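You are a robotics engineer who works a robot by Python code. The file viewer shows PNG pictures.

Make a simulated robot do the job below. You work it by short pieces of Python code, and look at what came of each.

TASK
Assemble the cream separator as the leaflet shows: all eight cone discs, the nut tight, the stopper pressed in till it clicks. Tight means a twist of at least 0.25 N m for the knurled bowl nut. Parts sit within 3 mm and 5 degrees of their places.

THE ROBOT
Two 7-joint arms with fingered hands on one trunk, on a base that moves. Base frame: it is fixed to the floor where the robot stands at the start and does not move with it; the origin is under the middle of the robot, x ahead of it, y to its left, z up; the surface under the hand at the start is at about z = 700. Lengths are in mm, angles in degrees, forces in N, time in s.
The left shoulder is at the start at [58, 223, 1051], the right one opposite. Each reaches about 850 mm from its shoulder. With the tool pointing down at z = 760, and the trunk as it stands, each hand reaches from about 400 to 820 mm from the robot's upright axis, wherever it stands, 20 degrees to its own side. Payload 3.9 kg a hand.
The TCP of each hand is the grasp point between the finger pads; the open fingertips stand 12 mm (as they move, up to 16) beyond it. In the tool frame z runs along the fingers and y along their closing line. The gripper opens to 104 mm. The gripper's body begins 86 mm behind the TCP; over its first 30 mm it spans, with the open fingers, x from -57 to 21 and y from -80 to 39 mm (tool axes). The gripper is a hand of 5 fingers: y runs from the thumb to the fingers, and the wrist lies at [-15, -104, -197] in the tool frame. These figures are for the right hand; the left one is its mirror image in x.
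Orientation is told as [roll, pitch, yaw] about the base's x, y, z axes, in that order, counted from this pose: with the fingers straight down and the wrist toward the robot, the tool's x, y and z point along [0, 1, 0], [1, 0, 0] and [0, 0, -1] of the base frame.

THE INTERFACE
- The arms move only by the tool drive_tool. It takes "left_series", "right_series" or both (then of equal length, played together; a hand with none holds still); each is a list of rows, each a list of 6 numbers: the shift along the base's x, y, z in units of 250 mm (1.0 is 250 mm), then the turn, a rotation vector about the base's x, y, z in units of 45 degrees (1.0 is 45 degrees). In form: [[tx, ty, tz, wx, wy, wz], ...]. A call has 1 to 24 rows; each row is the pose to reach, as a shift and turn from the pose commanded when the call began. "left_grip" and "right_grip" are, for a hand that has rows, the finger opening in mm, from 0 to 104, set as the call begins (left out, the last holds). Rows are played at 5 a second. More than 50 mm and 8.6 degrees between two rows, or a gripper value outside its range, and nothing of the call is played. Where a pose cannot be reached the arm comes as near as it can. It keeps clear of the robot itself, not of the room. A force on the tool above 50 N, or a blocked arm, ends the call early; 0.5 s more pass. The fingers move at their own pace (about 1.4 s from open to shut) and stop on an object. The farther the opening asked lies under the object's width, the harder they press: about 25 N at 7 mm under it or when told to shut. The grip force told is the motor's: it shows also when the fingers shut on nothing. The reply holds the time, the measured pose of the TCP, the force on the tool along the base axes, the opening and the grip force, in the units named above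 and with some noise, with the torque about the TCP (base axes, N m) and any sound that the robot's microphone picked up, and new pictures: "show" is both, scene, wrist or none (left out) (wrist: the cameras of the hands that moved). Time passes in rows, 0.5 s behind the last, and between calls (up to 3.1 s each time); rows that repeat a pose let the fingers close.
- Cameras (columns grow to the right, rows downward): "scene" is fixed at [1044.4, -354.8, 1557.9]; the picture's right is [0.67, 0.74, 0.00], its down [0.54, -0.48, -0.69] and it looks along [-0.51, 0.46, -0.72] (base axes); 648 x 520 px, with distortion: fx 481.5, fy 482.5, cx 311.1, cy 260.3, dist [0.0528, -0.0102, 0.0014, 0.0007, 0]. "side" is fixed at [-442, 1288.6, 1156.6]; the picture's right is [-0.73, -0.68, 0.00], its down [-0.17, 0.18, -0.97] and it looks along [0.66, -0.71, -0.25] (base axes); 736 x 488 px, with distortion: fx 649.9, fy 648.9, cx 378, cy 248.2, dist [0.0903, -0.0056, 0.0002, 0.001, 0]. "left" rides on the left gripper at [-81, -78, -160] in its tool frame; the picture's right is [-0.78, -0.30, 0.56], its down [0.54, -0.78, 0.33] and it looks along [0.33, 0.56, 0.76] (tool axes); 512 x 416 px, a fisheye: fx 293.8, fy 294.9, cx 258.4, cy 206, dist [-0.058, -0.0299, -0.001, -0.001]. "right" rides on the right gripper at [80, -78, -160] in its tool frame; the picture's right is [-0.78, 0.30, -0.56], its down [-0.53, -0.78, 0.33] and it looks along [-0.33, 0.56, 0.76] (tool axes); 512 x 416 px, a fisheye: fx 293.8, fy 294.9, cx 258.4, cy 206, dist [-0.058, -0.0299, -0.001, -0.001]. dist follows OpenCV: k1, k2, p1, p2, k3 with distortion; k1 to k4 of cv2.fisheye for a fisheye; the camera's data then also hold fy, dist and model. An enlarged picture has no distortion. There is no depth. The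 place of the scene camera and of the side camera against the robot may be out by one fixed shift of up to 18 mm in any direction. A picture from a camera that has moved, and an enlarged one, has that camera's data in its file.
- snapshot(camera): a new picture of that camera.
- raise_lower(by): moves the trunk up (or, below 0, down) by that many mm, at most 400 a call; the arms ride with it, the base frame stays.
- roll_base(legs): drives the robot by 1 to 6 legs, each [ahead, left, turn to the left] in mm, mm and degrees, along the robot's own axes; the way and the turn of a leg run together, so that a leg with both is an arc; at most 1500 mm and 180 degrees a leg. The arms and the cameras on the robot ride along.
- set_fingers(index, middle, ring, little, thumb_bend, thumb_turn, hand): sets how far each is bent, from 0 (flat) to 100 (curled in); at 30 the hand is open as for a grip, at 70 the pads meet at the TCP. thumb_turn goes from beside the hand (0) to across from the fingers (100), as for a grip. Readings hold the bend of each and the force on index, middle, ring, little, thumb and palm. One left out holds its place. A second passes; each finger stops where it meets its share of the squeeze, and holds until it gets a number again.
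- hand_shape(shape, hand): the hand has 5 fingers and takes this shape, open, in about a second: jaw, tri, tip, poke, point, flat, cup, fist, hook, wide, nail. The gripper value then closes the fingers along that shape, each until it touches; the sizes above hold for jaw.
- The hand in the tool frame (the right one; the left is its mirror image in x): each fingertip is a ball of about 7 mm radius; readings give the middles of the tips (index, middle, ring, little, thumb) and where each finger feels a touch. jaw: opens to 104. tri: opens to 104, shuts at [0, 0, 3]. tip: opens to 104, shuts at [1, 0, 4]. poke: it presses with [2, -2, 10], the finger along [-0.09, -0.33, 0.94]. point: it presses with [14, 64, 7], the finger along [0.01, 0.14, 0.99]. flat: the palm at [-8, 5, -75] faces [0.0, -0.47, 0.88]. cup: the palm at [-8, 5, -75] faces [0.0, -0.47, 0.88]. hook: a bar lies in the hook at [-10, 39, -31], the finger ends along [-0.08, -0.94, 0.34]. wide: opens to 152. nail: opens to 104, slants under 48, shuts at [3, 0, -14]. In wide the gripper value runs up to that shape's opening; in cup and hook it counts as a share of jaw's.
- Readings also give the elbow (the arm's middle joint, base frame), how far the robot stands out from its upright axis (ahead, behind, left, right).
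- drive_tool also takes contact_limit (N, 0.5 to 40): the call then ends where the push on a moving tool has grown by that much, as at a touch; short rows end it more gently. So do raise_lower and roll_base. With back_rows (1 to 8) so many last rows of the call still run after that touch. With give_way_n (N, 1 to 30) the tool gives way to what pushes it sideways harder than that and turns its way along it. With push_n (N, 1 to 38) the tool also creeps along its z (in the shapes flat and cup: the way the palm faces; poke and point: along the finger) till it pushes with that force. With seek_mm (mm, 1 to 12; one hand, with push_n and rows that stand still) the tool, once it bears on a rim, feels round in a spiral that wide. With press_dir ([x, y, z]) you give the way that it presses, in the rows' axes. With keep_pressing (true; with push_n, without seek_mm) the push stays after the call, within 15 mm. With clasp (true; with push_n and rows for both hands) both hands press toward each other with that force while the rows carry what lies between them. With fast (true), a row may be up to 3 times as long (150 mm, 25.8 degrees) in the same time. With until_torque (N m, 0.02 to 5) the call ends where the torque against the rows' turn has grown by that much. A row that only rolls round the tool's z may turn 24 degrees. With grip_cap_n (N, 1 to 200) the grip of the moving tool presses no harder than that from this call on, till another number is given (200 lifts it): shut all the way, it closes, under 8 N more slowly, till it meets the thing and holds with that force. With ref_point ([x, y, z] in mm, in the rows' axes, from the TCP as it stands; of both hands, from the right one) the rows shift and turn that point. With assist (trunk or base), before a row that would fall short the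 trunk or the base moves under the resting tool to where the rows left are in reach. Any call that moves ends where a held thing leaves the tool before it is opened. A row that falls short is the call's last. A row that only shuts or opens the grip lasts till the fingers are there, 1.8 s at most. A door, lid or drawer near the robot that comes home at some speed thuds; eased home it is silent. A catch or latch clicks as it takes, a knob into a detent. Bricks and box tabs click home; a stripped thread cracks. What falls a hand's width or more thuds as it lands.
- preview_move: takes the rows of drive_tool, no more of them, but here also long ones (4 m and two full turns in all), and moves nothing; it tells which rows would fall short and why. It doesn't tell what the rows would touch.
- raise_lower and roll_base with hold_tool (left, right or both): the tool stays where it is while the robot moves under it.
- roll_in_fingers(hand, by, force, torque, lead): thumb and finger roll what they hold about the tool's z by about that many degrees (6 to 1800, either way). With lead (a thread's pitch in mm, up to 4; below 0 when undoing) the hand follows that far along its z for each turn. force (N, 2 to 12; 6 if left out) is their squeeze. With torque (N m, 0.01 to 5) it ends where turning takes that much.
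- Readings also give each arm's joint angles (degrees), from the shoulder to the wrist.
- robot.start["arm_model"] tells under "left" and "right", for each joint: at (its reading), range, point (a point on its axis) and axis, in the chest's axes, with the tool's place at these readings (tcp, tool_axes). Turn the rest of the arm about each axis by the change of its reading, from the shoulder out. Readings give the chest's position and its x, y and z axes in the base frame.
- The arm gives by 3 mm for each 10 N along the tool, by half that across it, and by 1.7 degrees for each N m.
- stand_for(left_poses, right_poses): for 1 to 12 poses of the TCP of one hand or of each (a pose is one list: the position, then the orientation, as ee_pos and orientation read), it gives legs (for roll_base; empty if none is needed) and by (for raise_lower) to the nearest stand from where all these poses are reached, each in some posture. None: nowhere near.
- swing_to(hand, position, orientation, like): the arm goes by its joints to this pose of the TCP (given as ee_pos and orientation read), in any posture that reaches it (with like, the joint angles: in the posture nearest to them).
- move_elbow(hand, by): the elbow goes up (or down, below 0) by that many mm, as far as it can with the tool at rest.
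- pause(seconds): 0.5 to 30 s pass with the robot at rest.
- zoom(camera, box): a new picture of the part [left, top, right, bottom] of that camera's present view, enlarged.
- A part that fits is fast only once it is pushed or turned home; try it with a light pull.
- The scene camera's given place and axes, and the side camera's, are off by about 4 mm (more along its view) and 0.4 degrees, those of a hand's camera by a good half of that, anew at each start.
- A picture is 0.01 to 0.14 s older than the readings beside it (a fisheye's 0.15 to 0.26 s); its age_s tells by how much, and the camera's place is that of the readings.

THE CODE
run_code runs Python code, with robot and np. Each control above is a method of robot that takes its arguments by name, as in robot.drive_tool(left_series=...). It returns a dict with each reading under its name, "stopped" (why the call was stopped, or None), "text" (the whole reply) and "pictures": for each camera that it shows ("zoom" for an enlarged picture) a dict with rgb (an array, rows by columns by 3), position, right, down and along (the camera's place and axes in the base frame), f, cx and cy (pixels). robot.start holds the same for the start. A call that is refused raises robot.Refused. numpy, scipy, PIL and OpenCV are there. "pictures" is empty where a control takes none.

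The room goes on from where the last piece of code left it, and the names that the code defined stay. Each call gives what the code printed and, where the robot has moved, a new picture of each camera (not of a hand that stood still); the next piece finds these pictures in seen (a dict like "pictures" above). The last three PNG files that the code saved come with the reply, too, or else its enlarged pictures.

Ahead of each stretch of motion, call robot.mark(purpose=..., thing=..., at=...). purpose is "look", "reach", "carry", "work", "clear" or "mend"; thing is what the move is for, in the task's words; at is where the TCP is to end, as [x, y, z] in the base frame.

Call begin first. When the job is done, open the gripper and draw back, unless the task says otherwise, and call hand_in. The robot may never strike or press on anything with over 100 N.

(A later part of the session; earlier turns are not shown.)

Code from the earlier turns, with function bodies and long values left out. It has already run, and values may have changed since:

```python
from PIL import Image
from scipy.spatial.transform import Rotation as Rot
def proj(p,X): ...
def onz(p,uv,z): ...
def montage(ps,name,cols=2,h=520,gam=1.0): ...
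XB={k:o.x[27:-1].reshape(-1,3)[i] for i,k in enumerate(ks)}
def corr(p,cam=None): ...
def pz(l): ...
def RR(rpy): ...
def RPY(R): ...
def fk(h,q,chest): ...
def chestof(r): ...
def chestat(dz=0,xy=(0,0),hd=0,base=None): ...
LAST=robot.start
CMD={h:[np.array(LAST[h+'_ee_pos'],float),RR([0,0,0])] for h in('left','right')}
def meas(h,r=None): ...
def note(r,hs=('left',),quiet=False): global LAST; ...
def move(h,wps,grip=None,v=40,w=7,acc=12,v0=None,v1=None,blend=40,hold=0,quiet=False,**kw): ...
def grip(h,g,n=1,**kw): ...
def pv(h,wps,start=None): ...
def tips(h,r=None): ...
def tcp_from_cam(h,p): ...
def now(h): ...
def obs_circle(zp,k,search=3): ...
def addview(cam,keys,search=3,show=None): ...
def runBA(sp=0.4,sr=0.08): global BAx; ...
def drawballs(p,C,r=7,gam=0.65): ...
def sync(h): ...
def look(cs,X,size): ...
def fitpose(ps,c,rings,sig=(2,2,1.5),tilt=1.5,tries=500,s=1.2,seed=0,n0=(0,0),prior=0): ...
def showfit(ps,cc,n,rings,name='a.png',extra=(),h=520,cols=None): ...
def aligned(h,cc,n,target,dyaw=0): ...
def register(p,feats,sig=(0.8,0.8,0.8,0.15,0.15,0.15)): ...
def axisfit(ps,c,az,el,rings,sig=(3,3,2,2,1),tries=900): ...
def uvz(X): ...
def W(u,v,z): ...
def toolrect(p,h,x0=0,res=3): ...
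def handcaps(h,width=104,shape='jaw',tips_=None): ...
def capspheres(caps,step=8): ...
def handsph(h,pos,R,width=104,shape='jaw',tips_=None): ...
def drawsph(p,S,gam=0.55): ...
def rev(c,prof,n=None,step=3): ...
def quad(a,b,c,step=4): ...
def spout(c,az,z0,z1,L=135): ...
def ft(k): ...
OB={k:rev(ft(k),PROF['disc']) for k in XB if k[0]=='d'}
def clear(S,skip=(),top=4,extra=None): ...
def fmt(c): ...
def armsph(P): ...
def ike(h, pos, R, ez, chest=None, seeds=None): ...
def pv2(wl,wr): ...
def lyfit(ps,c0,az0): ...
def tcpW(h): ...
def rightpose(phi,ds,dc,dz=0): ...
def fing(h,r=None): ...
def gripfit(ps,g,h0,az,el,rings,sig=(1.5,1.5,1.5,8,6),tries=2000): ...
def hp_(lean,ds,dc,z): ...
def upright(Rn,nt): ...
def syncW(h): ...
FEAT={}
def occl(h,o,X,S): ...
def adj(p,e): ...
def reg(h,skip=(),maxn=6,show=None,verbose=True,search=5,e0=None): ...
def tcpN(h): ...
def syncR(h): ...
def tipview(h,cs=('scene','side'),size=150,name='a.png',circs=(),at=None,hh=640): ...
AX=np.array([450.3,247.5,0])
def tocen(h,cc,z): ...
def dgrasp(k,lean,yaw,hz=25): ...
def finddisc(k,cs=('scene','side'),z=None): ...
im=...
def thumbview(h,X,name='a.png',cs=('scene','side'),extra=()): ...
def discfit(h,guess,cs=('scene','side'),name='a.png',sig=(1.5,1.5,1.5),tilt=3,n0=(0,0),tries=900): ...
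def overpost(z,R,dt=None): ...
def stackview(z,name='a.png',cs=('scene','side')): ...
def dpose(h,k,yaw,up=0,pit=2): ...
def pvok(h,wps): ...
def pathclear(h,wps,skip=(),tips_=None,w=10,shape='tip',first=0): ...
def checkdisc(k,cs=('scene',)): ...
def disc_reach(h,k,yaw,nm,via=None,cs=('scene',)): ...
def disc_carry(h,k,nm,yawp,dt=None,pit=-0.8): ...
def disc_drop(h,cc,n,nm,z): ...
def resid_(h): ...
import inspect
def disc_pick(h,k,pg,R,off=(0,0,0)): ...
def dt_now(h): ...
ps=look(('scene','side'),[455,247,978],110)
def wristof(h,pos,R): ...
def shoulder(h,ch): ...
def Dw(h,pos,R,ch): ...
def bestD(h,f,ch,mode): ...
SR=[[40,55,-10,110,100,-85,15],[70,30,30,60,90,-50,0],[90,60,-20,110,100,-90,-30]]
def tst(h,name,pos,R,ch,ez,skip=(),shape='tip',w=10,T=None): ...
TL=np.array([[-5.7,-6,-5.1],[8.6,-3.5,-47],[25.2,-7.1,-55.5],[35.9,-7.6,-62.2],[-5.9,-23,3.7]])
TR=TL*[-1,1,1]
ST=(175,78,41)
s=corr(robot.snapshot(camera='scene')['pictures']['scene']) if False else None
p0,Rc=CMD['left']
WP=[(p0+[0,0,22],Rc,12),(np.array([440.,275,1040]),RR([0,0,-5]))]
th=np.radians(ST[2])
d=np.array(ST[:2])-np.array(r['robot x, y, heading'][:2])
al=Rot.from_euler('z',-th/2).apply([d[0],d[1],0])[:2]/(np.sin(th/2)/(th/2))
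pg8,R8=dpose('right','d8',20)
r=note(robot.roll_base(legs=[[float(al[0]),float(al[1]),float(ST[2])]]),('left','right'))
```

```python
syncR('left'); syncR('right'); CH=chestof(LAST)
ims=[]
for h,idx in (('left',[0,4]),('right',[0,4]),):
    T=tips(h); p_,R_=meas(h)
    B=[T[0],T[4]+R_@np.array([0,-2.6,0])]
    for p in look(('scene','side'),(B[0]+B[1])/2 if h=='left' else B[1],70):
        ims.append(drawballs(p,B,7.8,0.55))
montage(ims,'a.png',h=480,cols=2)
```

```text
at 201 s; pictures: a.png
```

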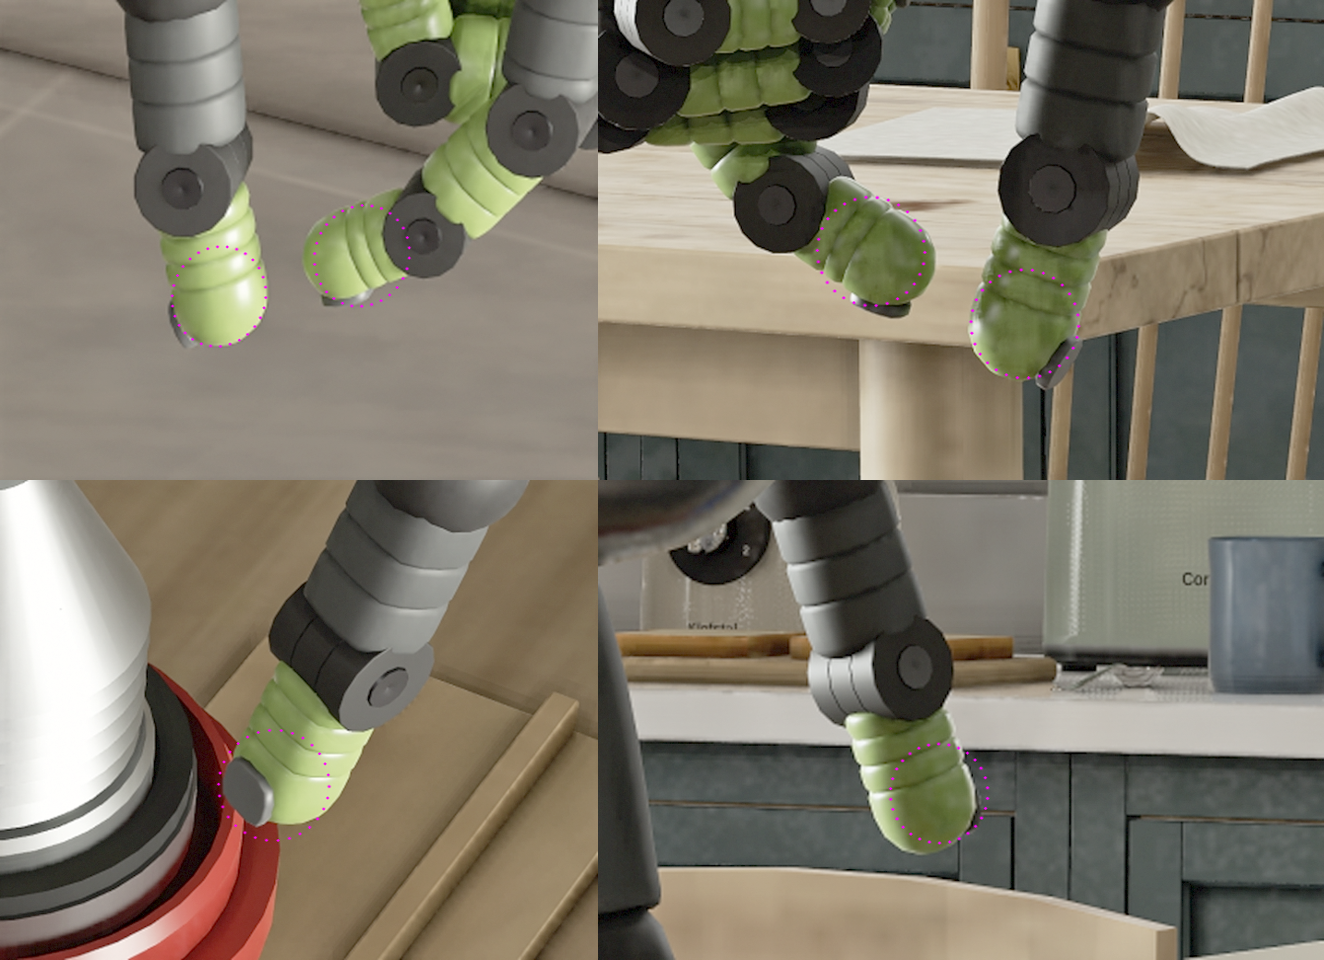

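```python
def swingsim(h,q0,q1,ch=None,shape='tip',w=10,T=None,skip=(),n=14):
    ch=ch or CH; q0=np.array(q0,float); q1=np.array(q1,float); out=[]
    for t in np.linspace(0,1,n):
        P,R=fk(h,q0+(q1-q0)*t,ch); S=np.vstack([handsph(h,P[-1],R,w,shape,T),armsph(P)])
        c=clear(S,skip,1)[0]; out.append((P[-1].round().astype(int).tolist(),c[0],int(c[1])))
    return out
pg8,R8=dpose('right','d8',20)
hv=pg8+[-15,0,120]
q1=tst('right','hv',hv,R8,CH,1090,['d8'],T=TR)
for o in swingsim('right',LAST['right_joint angles'],q1,T=TR): print(o)
print(RPY(R8))
```

```text
hv     right err 0.0 [41, 78, -43, 85, 63, -53, 31] elbow [ 603. -270. 1090.] | arm tank:221 yellow:266 | hand tank:83 green:134
([695, 138, 1079], 'leaflet', 264)
([667, 175, 1102], 'stack', 238)
([657, 204, 1140], 'stack', 247)
([671, 223, 1185], 'tank', 265)
([710, 229, 1226], 'tank', 262)
([768, 223, 1250], 'tank', 259)
([837, 203, 1251], 'tank', 256)
([905, 173, 1225], 'tank', 254)
([960, 136, 1176], 'tank', 249)
([995, 96, 1110], 'tank', 210)
([1006, 57, 1037], 'tank', 196)
([993, 23, 966], 'tank', 201)
([961, -5, 904], 'tank', 143)
([917, -25, 857], 'tank', 83)
[-0.  2. 20.]
at 201 s; pictures: none, as the robot has not moved
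```

```python
robot.mark(purpose='reach',thing='cone disc 7',at=[float(x) for x in pg8])
r=note(robot.set_fingers(hand='right',index=76,middle=93,ring=95,little=96,thumb_bend=59,thumb_turn=96),quiet=True); fing('right')
r=note(robot.swing_to(hand='right',position=[float(x) for x in hv],orientation=[0,2,20],like=[float(x) for x in q1]),('right',))
CMD['right']=[hv.copy(),R8.copy()]; fing('right')
```

```text
tips [[6.7, 11.3, 3.2], [-10.5, 10.0, -5.4], [-28.6, 8.7, -2.3], [-43.0, 11.9, -10.2], [5.6, -22.9, 2.6]] 
 touch None ff [0.0, 0.0, 0.0, 0.1, 0.1, 0.0] bend [68.0, 72.0, 70.0, 66.0, 59.0, 98.0]
t=206.2 stopped=None
 right pos [916.6, -26.6, 857.0] rpy [0.2, 2.0, 20.0] (cmd [ 693.5  141.3 1079.1] [ 8.1  0.6 74. ]) F [0.0, 0.5, 0.0] T [-0.02, 0.0, -0.01] w 3.6 gf 0.0
   ff [0.0, 0.1, 0.0, 0.0, 0.1, 0.0] q [39.1, 77.7, -40.8, 84.6, 63.6, -53.2, 30.4] elbow [598.8, -268.6, 1088.8]
 chest [168.6, 70.4, 1149.6] []
 tips [[5.4, -6.8, -4.7], [-9.4, -13.2, -44.2], [-23.6, -13.8, -54.3], [-35.1, -13.5, -61.2], [5.6, -22.9, 2.6]] 
 touch None ff [0.0, 0.1, 0.0, 0.0, 0.1, 0.0] bend [76.0, 93.0, 95.0, 96.0, 58.0, 98.0]
at 206 s; pictures: scene, right, side
```

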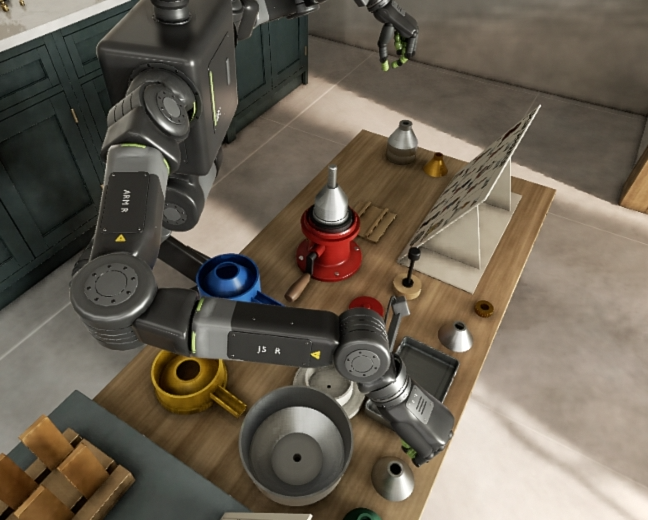

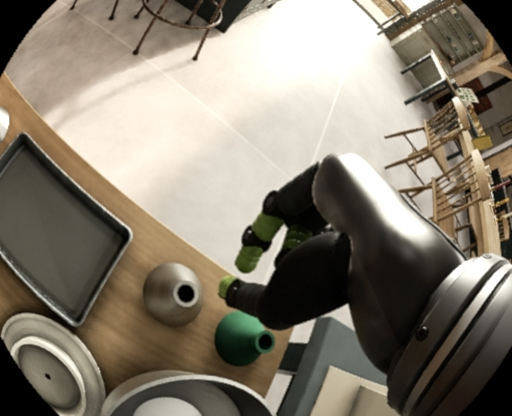

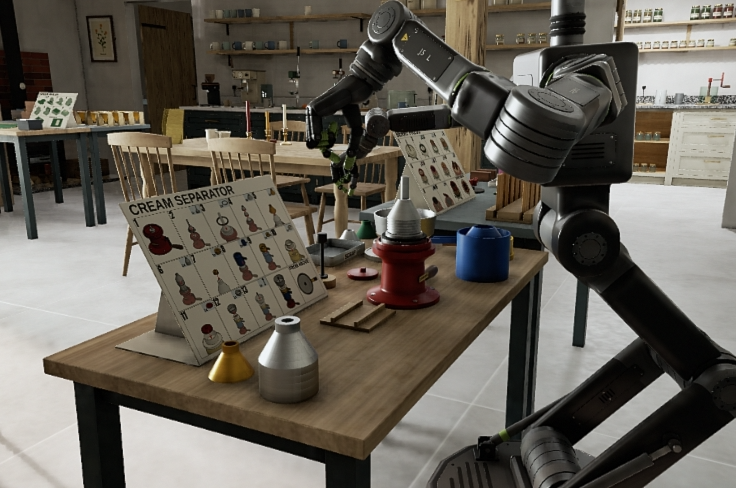

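```python
c,s=checkdisc('d8',('scene','side')); print(c-XB['d8'],s)
hv=pg8+[0,0,20]
WP=[(hv+[0,0,30],R8,20),(hv,R8)]
assert pvok('right',WP+[(pg8,R8)])
r=move('right',WP,v=30,acc=8,grip_cap_n=5,quiet=False)
TH=thumbview('right',XB['d8'],'a.png',cs=('scene','side','right'))
```

```text
[0.1 0.  0. ] 4.28
t=208.0 stopped=None
 right pos [932.4, -24.8, 755.4] rpy [0.1, 2.0, 20.2] (cmd [932.2 -25.2 756.8] [-0.  2. 20.]) F [0.7, -0.1, 0.3] T [0.03, 0.02, 0.0] w 3.6 gf 0.0
   ff [0.0, 0.0, 0.0, 0.0, 0.0, 0.0] q [34.7, 67.9, -43.1, 71.6, 59.4, -42.7, 26.5] elbow [607.9, -239.4, 1040.6]
 chest [168.8, 70.5, 1149.6] ["right joints allow a turn about the tool's z of: [110.0, -60.0]"]
thumb centre by reading [906.5 -28.4 753.7] minus hole [ 3.3  1.9 13.4]
at 208 s; pictures: scene, right, side
```

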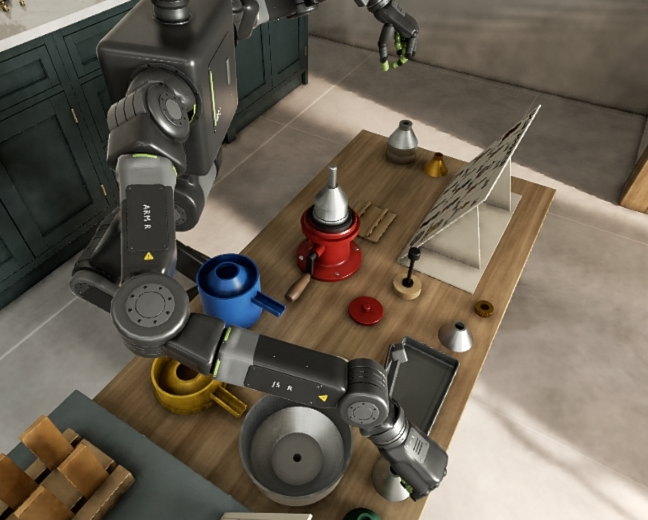

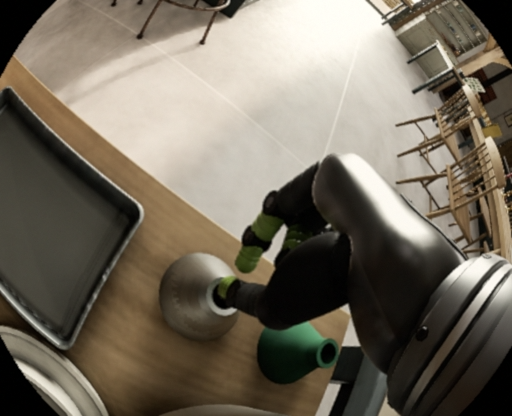

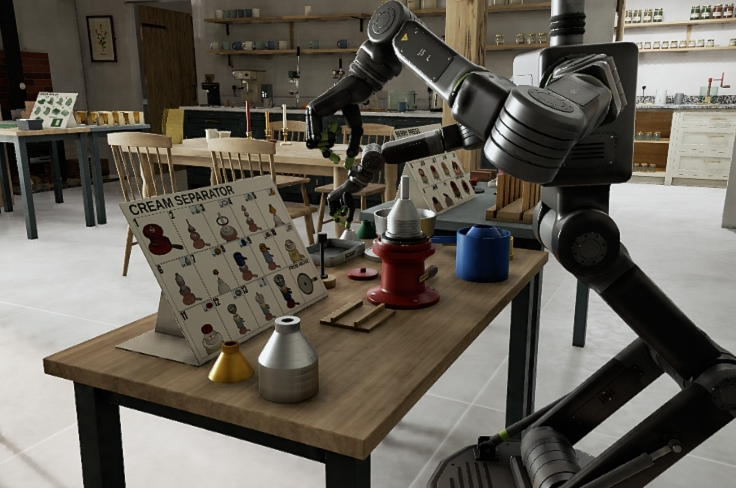

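View /tmp/a.png

```text
The path /tmp/a.png does not exist. Please provide a valid path.
```

```python
TH=thumbview('right',XB['d8'],'a.png',cs=('side','right'))
```

```text
thumb centre by reading [906.5 -28.4 753.7] minus hole [ 3.3  1.9 13.4]
at 208 s; pictures: a.png
```

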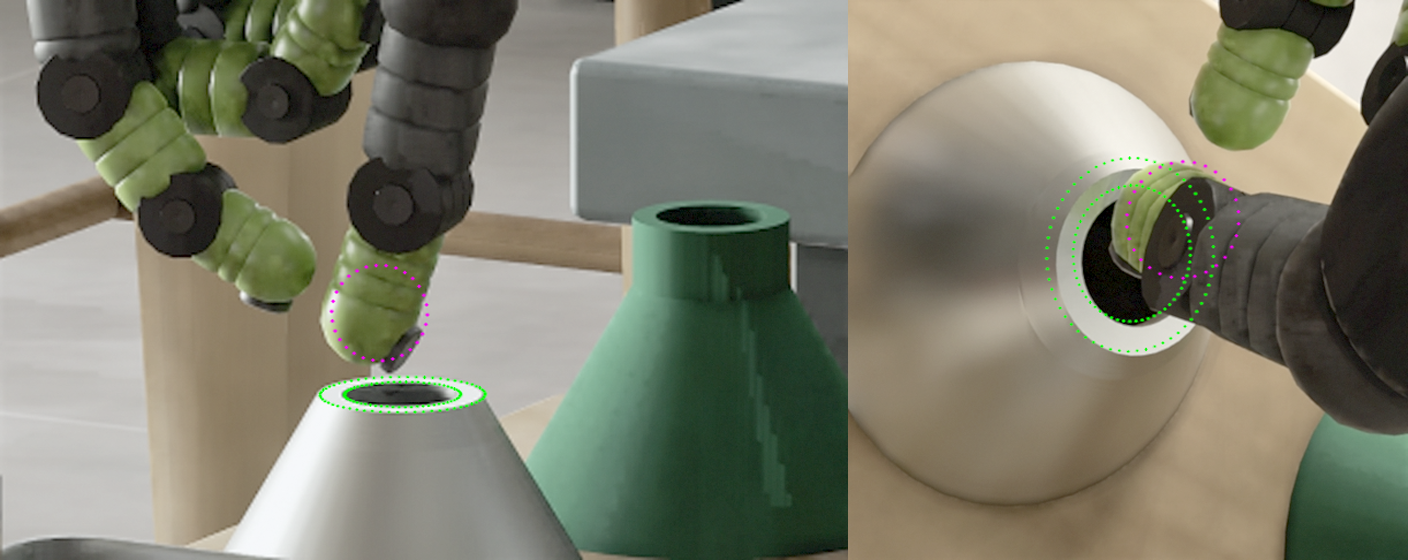

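```python
p0=CMD['right'][0]; d=np.array([-0.4,-3.9,0])
r=move('right',[(p0+d+[0,0,-6],R8,2),(p0+d+[0,0,-20.2],R8)],v=5,acc=3,v0=4,v1=2,contact_limit=3,quiet=False)
TH=thumbview('right',XB['d8'],'a.png',cs=('side','right'))
```

```text
t=209.6 stopped=None
 right pos [931.0, -29.0, 735.2] rpy [0.0, 2.1, 20.1] (cmd [931.8 -29.1 736.6] [-0.  2. 20.]) F [0.7, 0.0, 0.5] T [-0.02, -0.03, 0.01] w 4.1 gf 0.2
   ff [0.7, 0.0, 0.0, 0.1, 0.3, 0.0] q [33.5, 66.4, -43.4, 69.2, 59.1, -40.3, 25.8] elbow [602.6, -233.9, 1032.0]
 chest [168.6, 70.5, 1149.6] ["right joints allow a turn about the tool's z of: [100.0, -60.0]"]
thumb centre by reading [905.1 -32.5 733.5] minus hole [ 1.9 -2.3 -6.8]
at 210 s; pictures: scene, right, side, a.png
```

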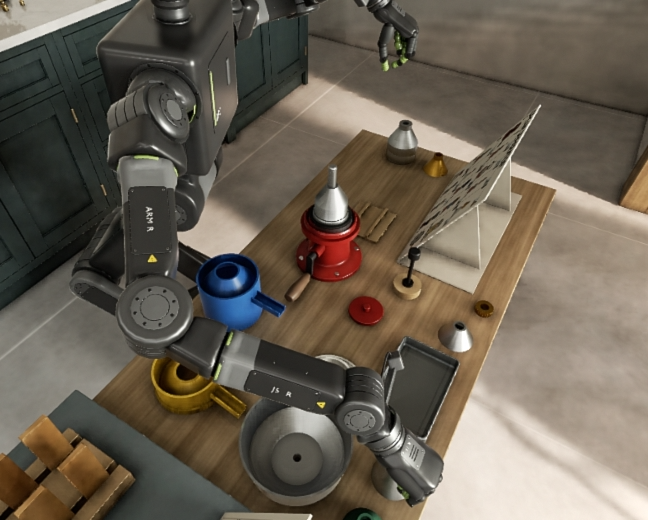

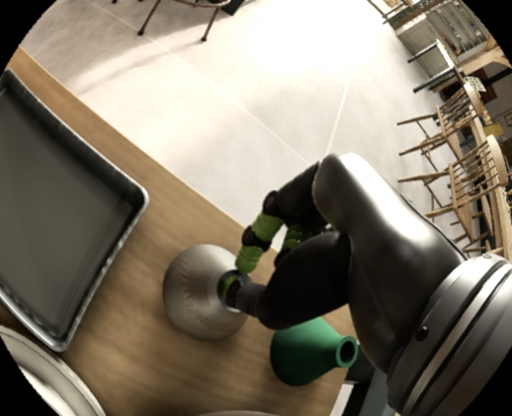

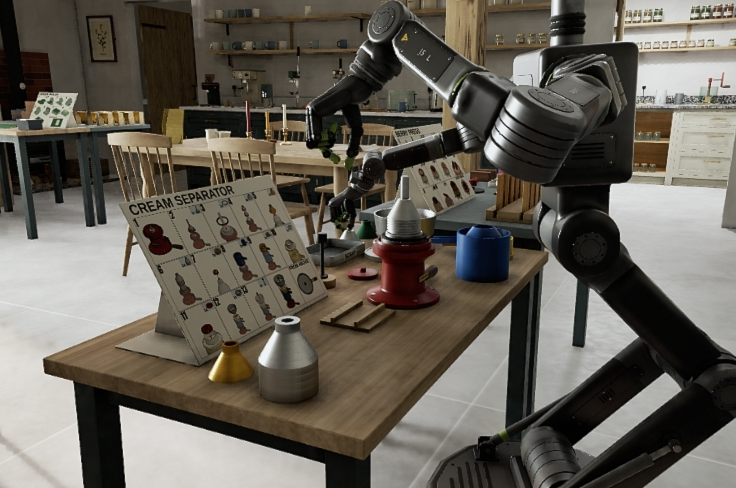

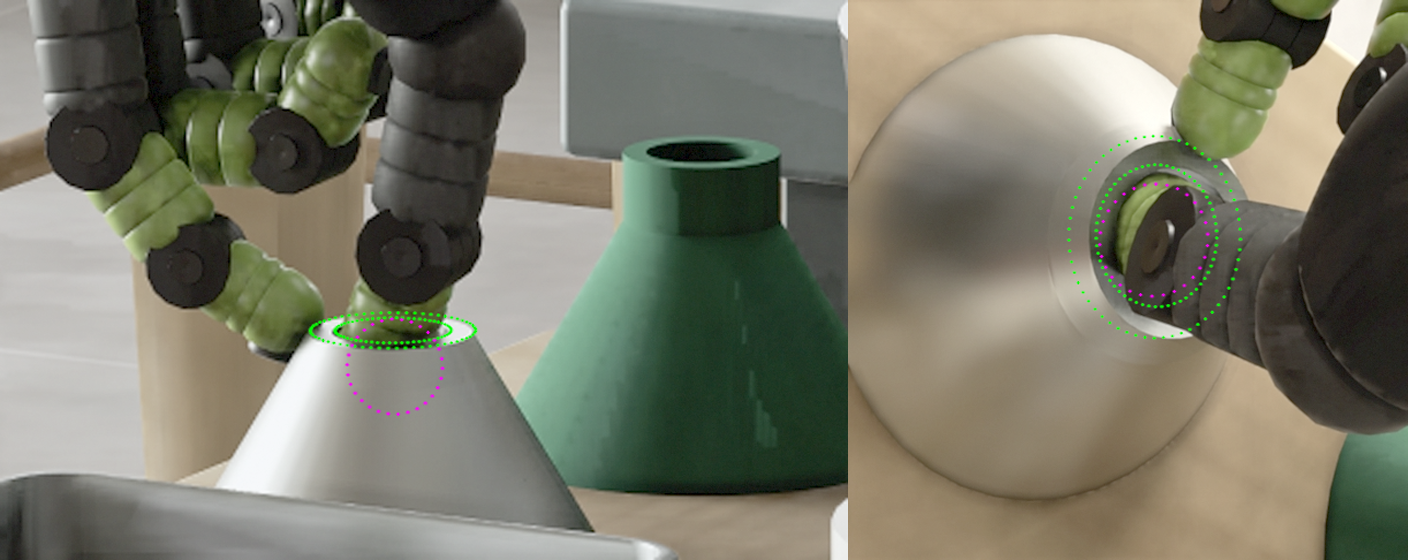

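```python
r=note(robot.set_fingers(hand='right',thumb_bend=68,index=76),quiet=True); fing('right')
CH=chestof(LAST)
dt=dt_now('right')+[0.7,1.5,-0.5]; print(dt)
for y in(70,85,100): tst('right','post %d'%y,overpost(995,RR([0,0,y]),dt),RR([0,0,y]),CH,1100,T=TR)
```

```text
tips [[3.9, -5.4, -5.1], [-9.4, -13.2, -44.2], [-23.6, -13.8, -54.3], [-35.1, -13.5, -61.2], [5.1, -19.8, 5.0]] 
 touch [[1.7, -7.9, 1.2], None, None, None, [3.7, -14.9, 1.2]] ff [4.6, 0.0, 0.1, 0.0, 4.5, 0.0] bend [76.0, 93.0, 95.0, 96.0, 69.0, 99.0]
[  5.  -25.9  -3.3]
  post 70 right err 0.0 [82, 34, -69, 139, 60, -94, 68] elbow [ 667.  -16. 1100.] | arm stack:185 base:186 | hand base:8 stack:8
  post 85 right err 0.0 [82, 38, -68, 137, 65, -84, 51] elbow [ 670.  -36. 1100.] | arm stack:186 base:187 | hand base:8 stack:8
  post 100 right err 0.0 [82, 40, -68, 134, 73, -76, 34] elbow [ 671.  -48. 1100.] | arm stack:186 base:187 | hand stack:8 base:8
at 211 s; pictures: scene, side
```

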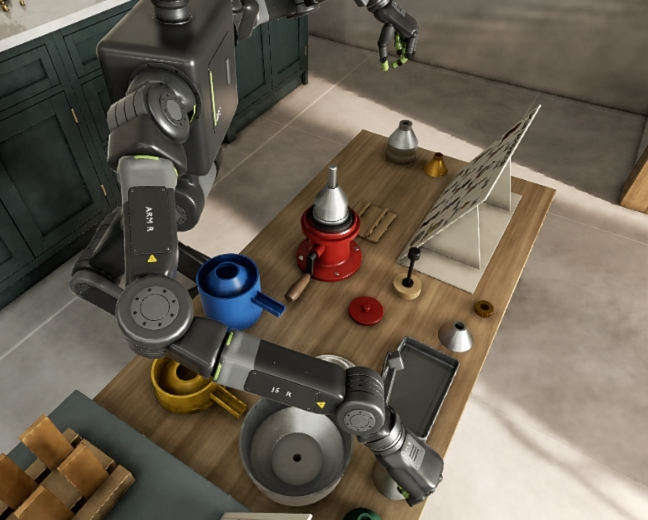

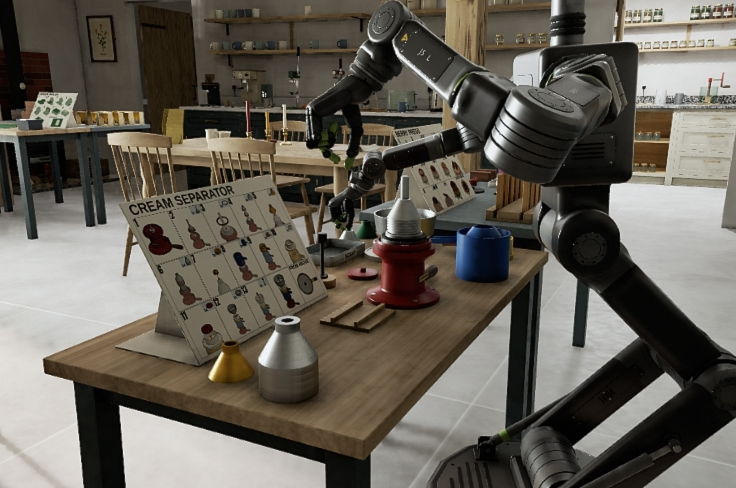

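```python
def carryR(h,k,nm,yawp,dt,pit=-0.8,zf=999):
    Rp=RR([0,pit,yawp]); p0,Rc=CMD[h]; top=overpost(1032,Rp,dt); dd=(top-p0)*[1,1,0]; L=np.linalg.norm(dd)
    f=lambda t: Rot.from_rotvec(Rot.from_matrix(Rp@Rc.T).as_rotvec()*t).as_matrix()@Rc
    WP=[(p0+[0,0,70],Rc,30),(np.r_[(p0+dd*max(0,1-150/L)*0.75)[:2],1028],f(0.6),110),(top,Rp,18),(overpost(zf,Rp,dt),Rp)]
    assert pvok(h,WP)
    robot.mark(purpose='carry',thing=nm,at=[float(x) for x in overpost(990.3,Rp,dt)])
    OB.pop(k,None); FEAT.pop(k,None)
    r=move(h,WP,v=34,acc=7,quiet=True); print(r['stopped'],r[h+'_finger forces'],r[h+'_joint angles'],r[h+'_elbow']); assert not r['stopped']
carryR('right','d8','cone disc 7',100,dt+[1.5,0,0])
p,R=meas('right'); print(p+R@dt)
cc,n=discfit('right',p+R@dt,cs=('side','right'),sig=(2,2,1.5),tilt=3); fing('right')
```

```text
None [4.2, 0.2, 0.1, 0.0, 4.4, 0.0] [67.1, 34.5, -51.3, 134.4, 70.0, -88.2, 28.5] [651.9, -30.3, 1037.8]
[451.2 248.8 999.2]
fit [449.26, 247.52, 997.74] tilt [0.98, 0.18] score 2.26
top in tool [  7.1 -26.8  -1.8] axis in tool [-0.012, 0.012, -1.0]
 tips [[3.9, -5.4, -5.1], [-9.4, -13.2, -44.2], [-23.6, -13.8, -54.3], [-35.1, -13.5, -61.2], [5.1, -17.8, 4.5]] 
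 touch [[3.7, -8.1, 0.5], None, None, None, [3.9, -12.9, 2.7]] ff [4.2, 0.2, 0.1, 0.0, 4.4, 0.0] bend [76.0, 93.0, 95.0, 96.0, 69.0, 99.0]
at 218 s; pictures: scene, right, side, a.png
```

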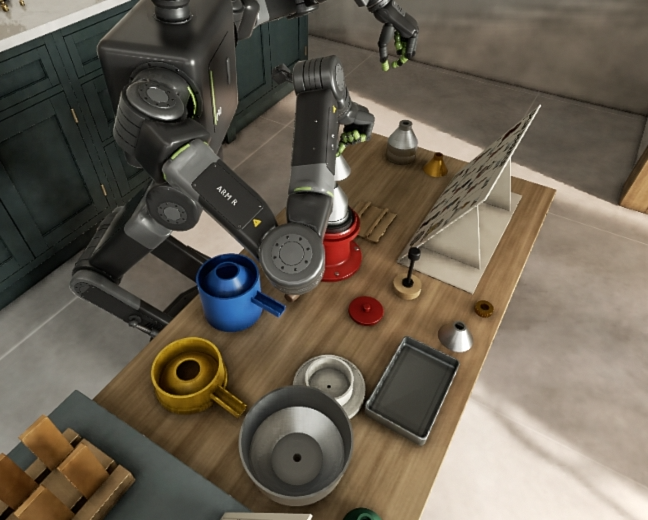

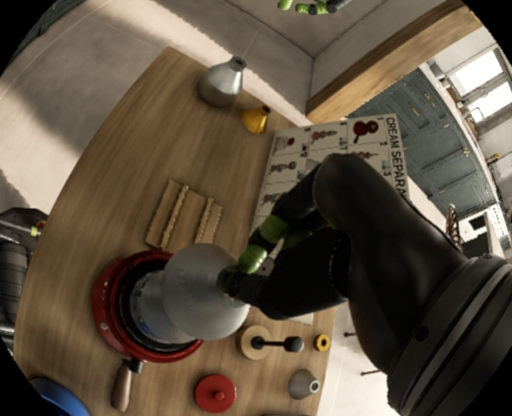

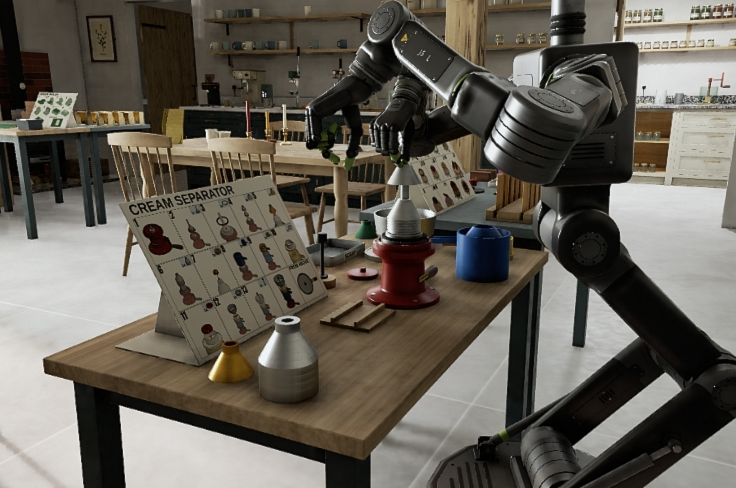

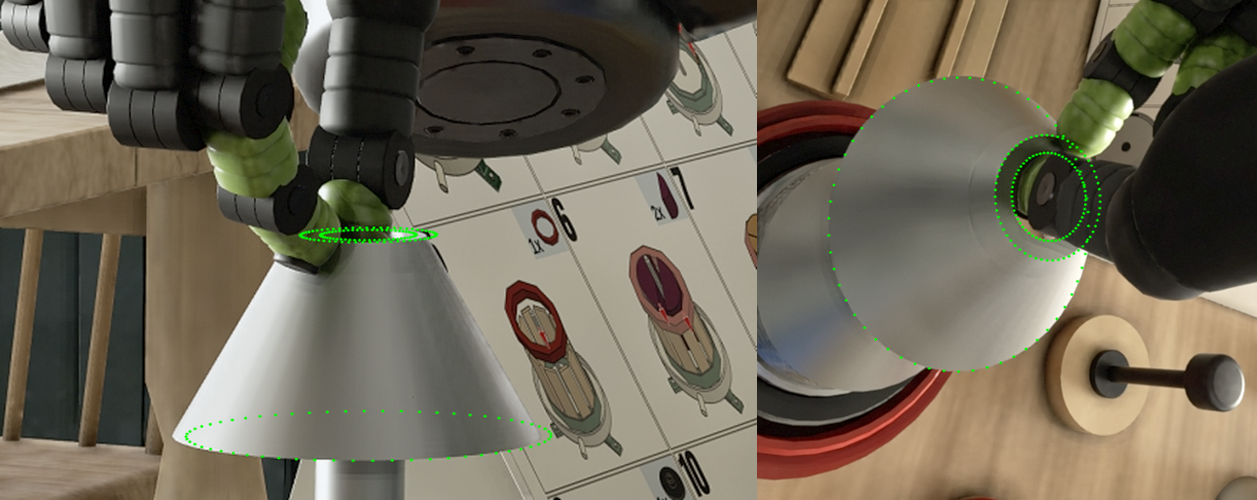

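```python
cc,n=discfit('right',[451,249.5,997.7],cs=('side','scene'),sig=(1.5,1.5,1),tilt=1.5); print(cc[:2]-AX[:2])
```

```text
fit [447.57, 252.51, 998.21] tilt [0.76, -0.53] score 2.16
top in tool [  7.9 -21.6  -2.2] axis in tool [-0.006, 0.001, -1.0]
[-2.7  5. ]
at 218 s; pictures: a.png
```

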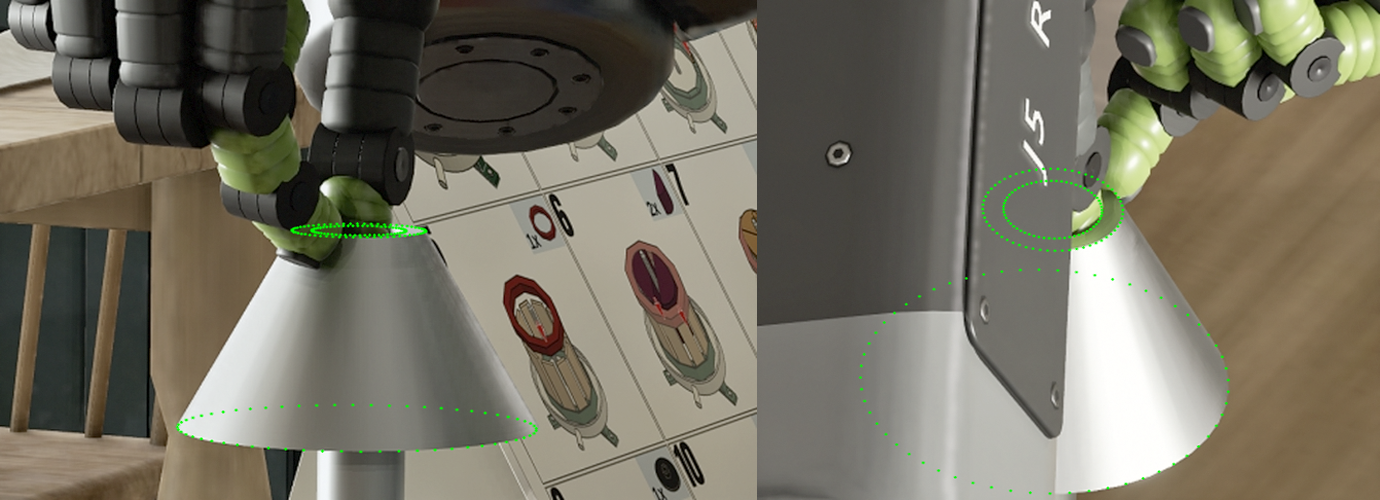

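```python
hole=cc-n*5; dxy=np.r_[AX[:2]-hole[:2],0]; p0=CMD['right'][0]
r=move('right',[(p0+dxy*0.9+[0,0,-3],None,1.5),(p0+dxy+[0,0,990.3-cc[2]],None)],v=4,acc=3,v0=3,v1=2,contact_limit=2,quiet=True); print(r['stopped'],r['right_force'])
cc,n=discfit('right',[AX[0],AX[1],990.3],cs=('side','scene'),sig=(1.5,1.5,1),tilt=1.5); print(cc[:2]-AX[:2])
if np.linalg.norm((cc-n*5-AX)[:2])<2.2 and n[2]>0.995:
    robot.mark(purpose='clear',thing='cone disc 7',at=[float(x) for x in meas('right')[0]])
    r=note(robot.set_fingers(hand='right',thumb_bend=59),quiet=True); fing('right')
    print(stackview(929.8,'b.png'))
```

```text
None [-0.5, -0.4, -0.6]
fit [450.59, 248.26, 990.22] tilt [0.84, -0.38] score 2.04
top in tool [  7.2 -20.5  -1.8] axis in tool [-0.008, 0.003, -1.0]
[0.3 0.8]
 tips [[3.9, -5.4, -5.1], [-9.4, -13.2, -44.2], [-23.6, -13.8, -54.3], [-35.1, -13.5, -61.2], [5.1, -26.1, 3.6]] 
 touch None ff [0.1, 0.0, 0.0, 0.0, 0.1, 0.0] bend [76.0, 93.0, 95.0, 96.0, 58.0, 98.0]
fit [450.49, 247.27, 929.33] tilt [0.01, -0.43] score 1.99
[450.5 247.3 929.3]
at 220 s; pictures: scene, right, side, a.png, b.png
```

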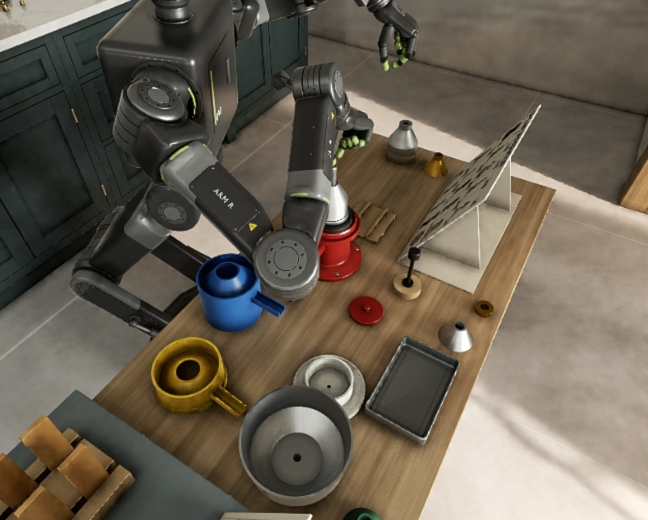

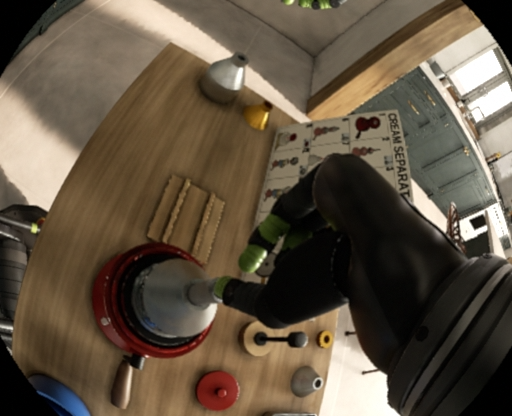

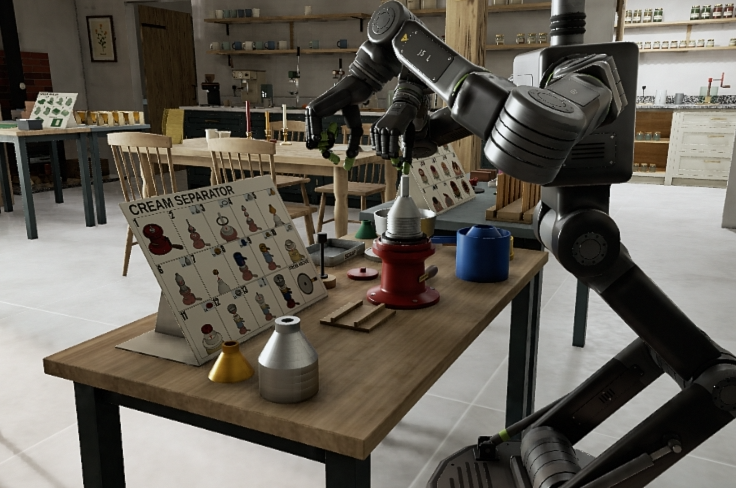

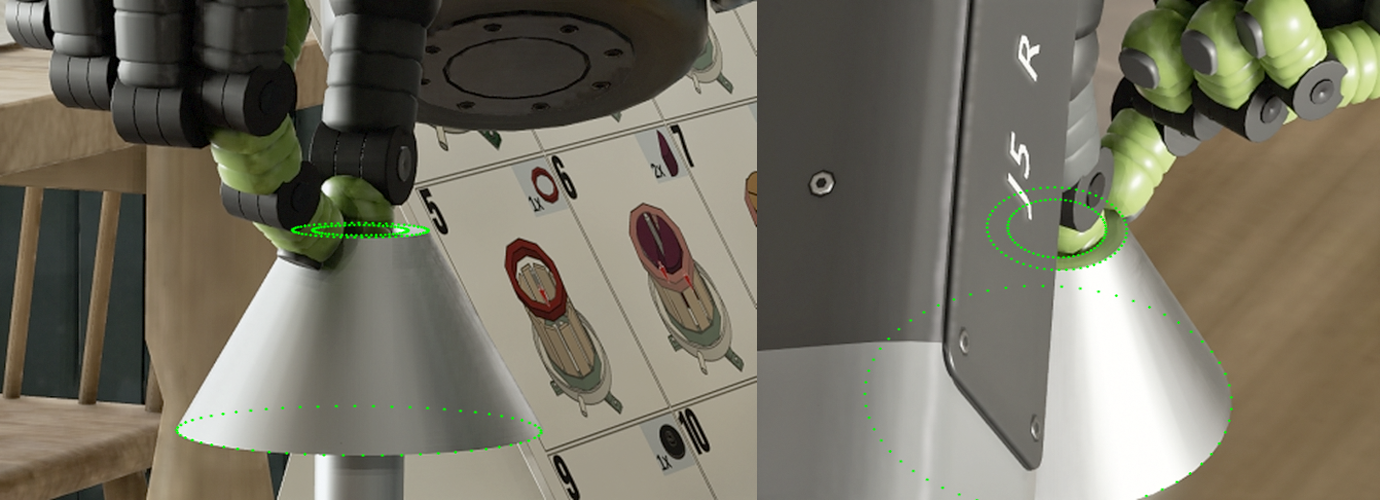

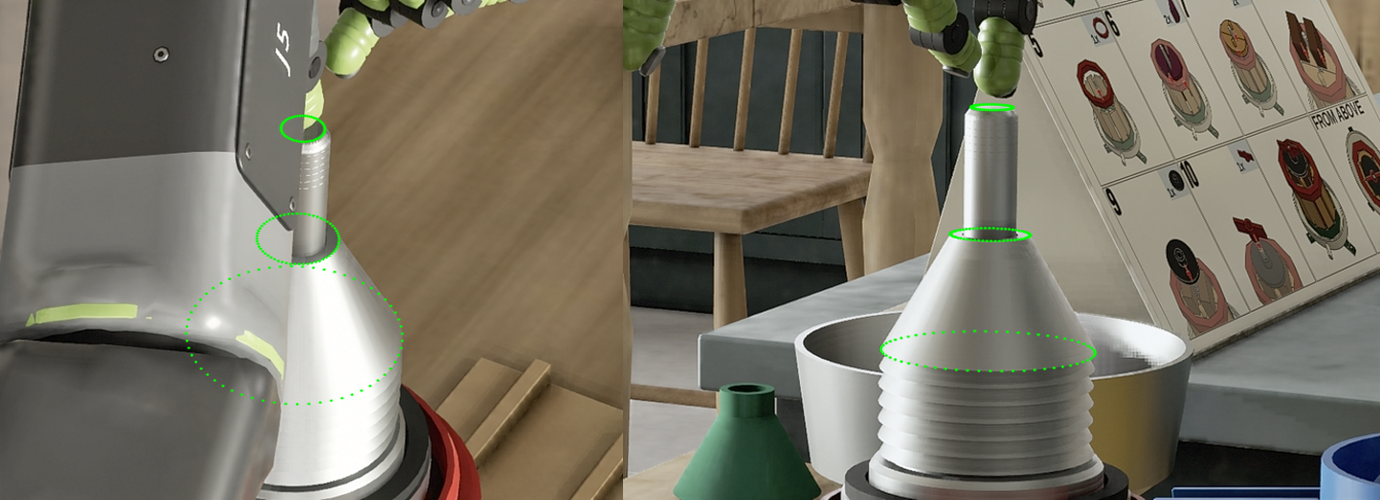

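```python
ERR={'right':np.array([-2,3.2,-0.5]),'left':np.zeros(3)}
T=np.array(LAST['right_fingertips']); R7=RR([0,2,52])
pg7=XB['d7']+R7[:,1]*[1,1,0]*1.3+[0,0,-7.2]-R7@(T[4]+[0,-2.6,0])-ERR['right']+[0,0,1.2]
p0,Rc=CMD['right']; hv=pg7+[0,0,20]
WP=[(p0+[10,-6,16],Rc,8),(np.array([690,235,960]),RR([0,1,65]),90),(hv+[-4,-4,70],R7,40),(hv,R7)]
print(pathclear('right',WP,['d7'],T,first=3),pvok('right',WP+[(pg7,R7)]))
print(checkdisc('d7',('scene',))[0]-XB['d7'])
tst('right','d7',pg7,R7,CH,1020,['d7'],T=T)
```

```text
(37.8, 'stack', 3) True
[-0.1  0.   0. ]
  d7     right err 0.0 [65, 36, -78, 62, 59, -42, 22] elbow [ 648.  -43. 1020.] | arm stopper:143 leaflet:152 | hand table:27 nut:62
at 220 s; pictures: scene, side, 601_zoom.png
```

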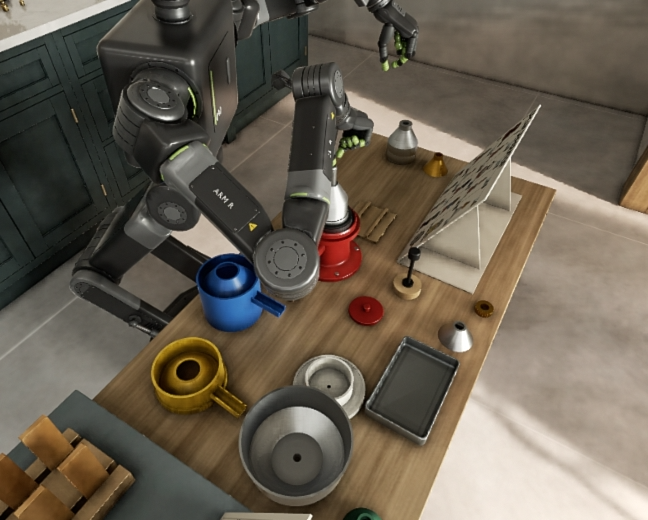

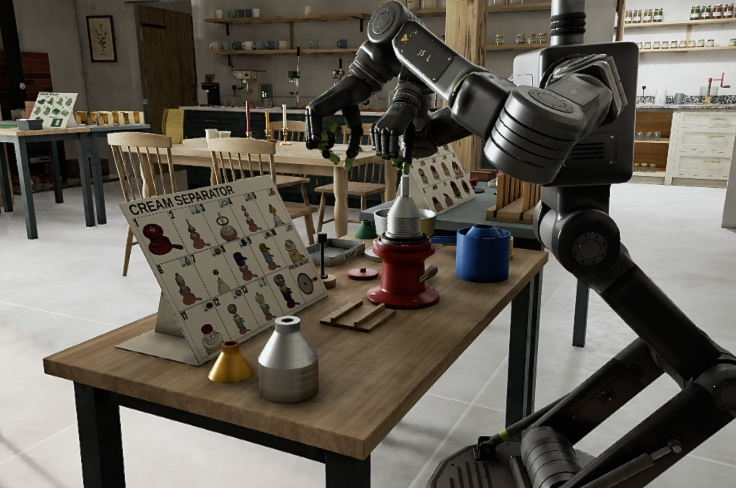

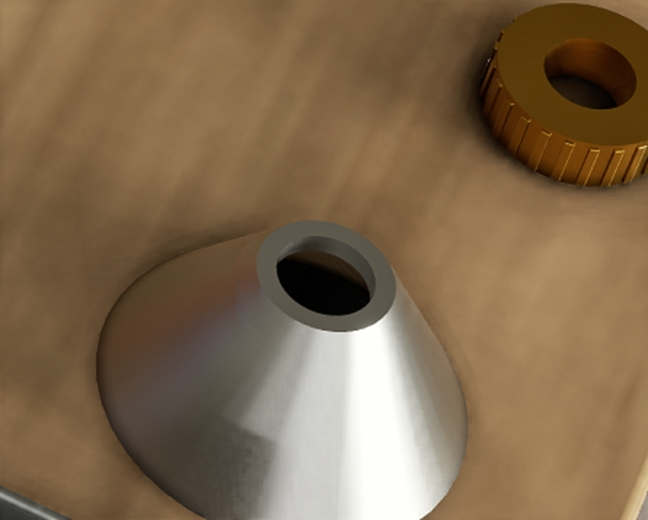

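```python
robot.mark(purpose='reach',thing='cone disc 8',at=[float(x) for x in pg7])
r=move('right',WP,v=40,acc=9)
TH=thumbview('right',XB['d7'],'a.png',cs=('scene','right'))
```

```text
t=223.6 stopped=None
 right pos [826.4, 302.0, 757.7] rpy [0.1, 2.4, 51.8] (cmd [825.8 304.9 757.4] [-0.  2. 52.]) F [0.3, -0.4, 0.6] T [-0.02, 0.02, 0.01] w 6.8 gf 0.1
   ff [0.0, 0.0, 0.0, 0.0, 0.0, 0.0] q [54.7, 33.7, -52.9, 65.7, 48.3, -53.9, 14.5] elbow [629.3, -45.5, 981.9]
 chest [168.1, 71.5, 1149.9] ["right joints allow a turn about the tool's z of: [100.0, -50.0]"]
thumb centre by reading [804.6 282.5 755.3] minus hole [ 3.3 -5.  15. ]
at 224 s; pictures: scene, right, side, a.png
```

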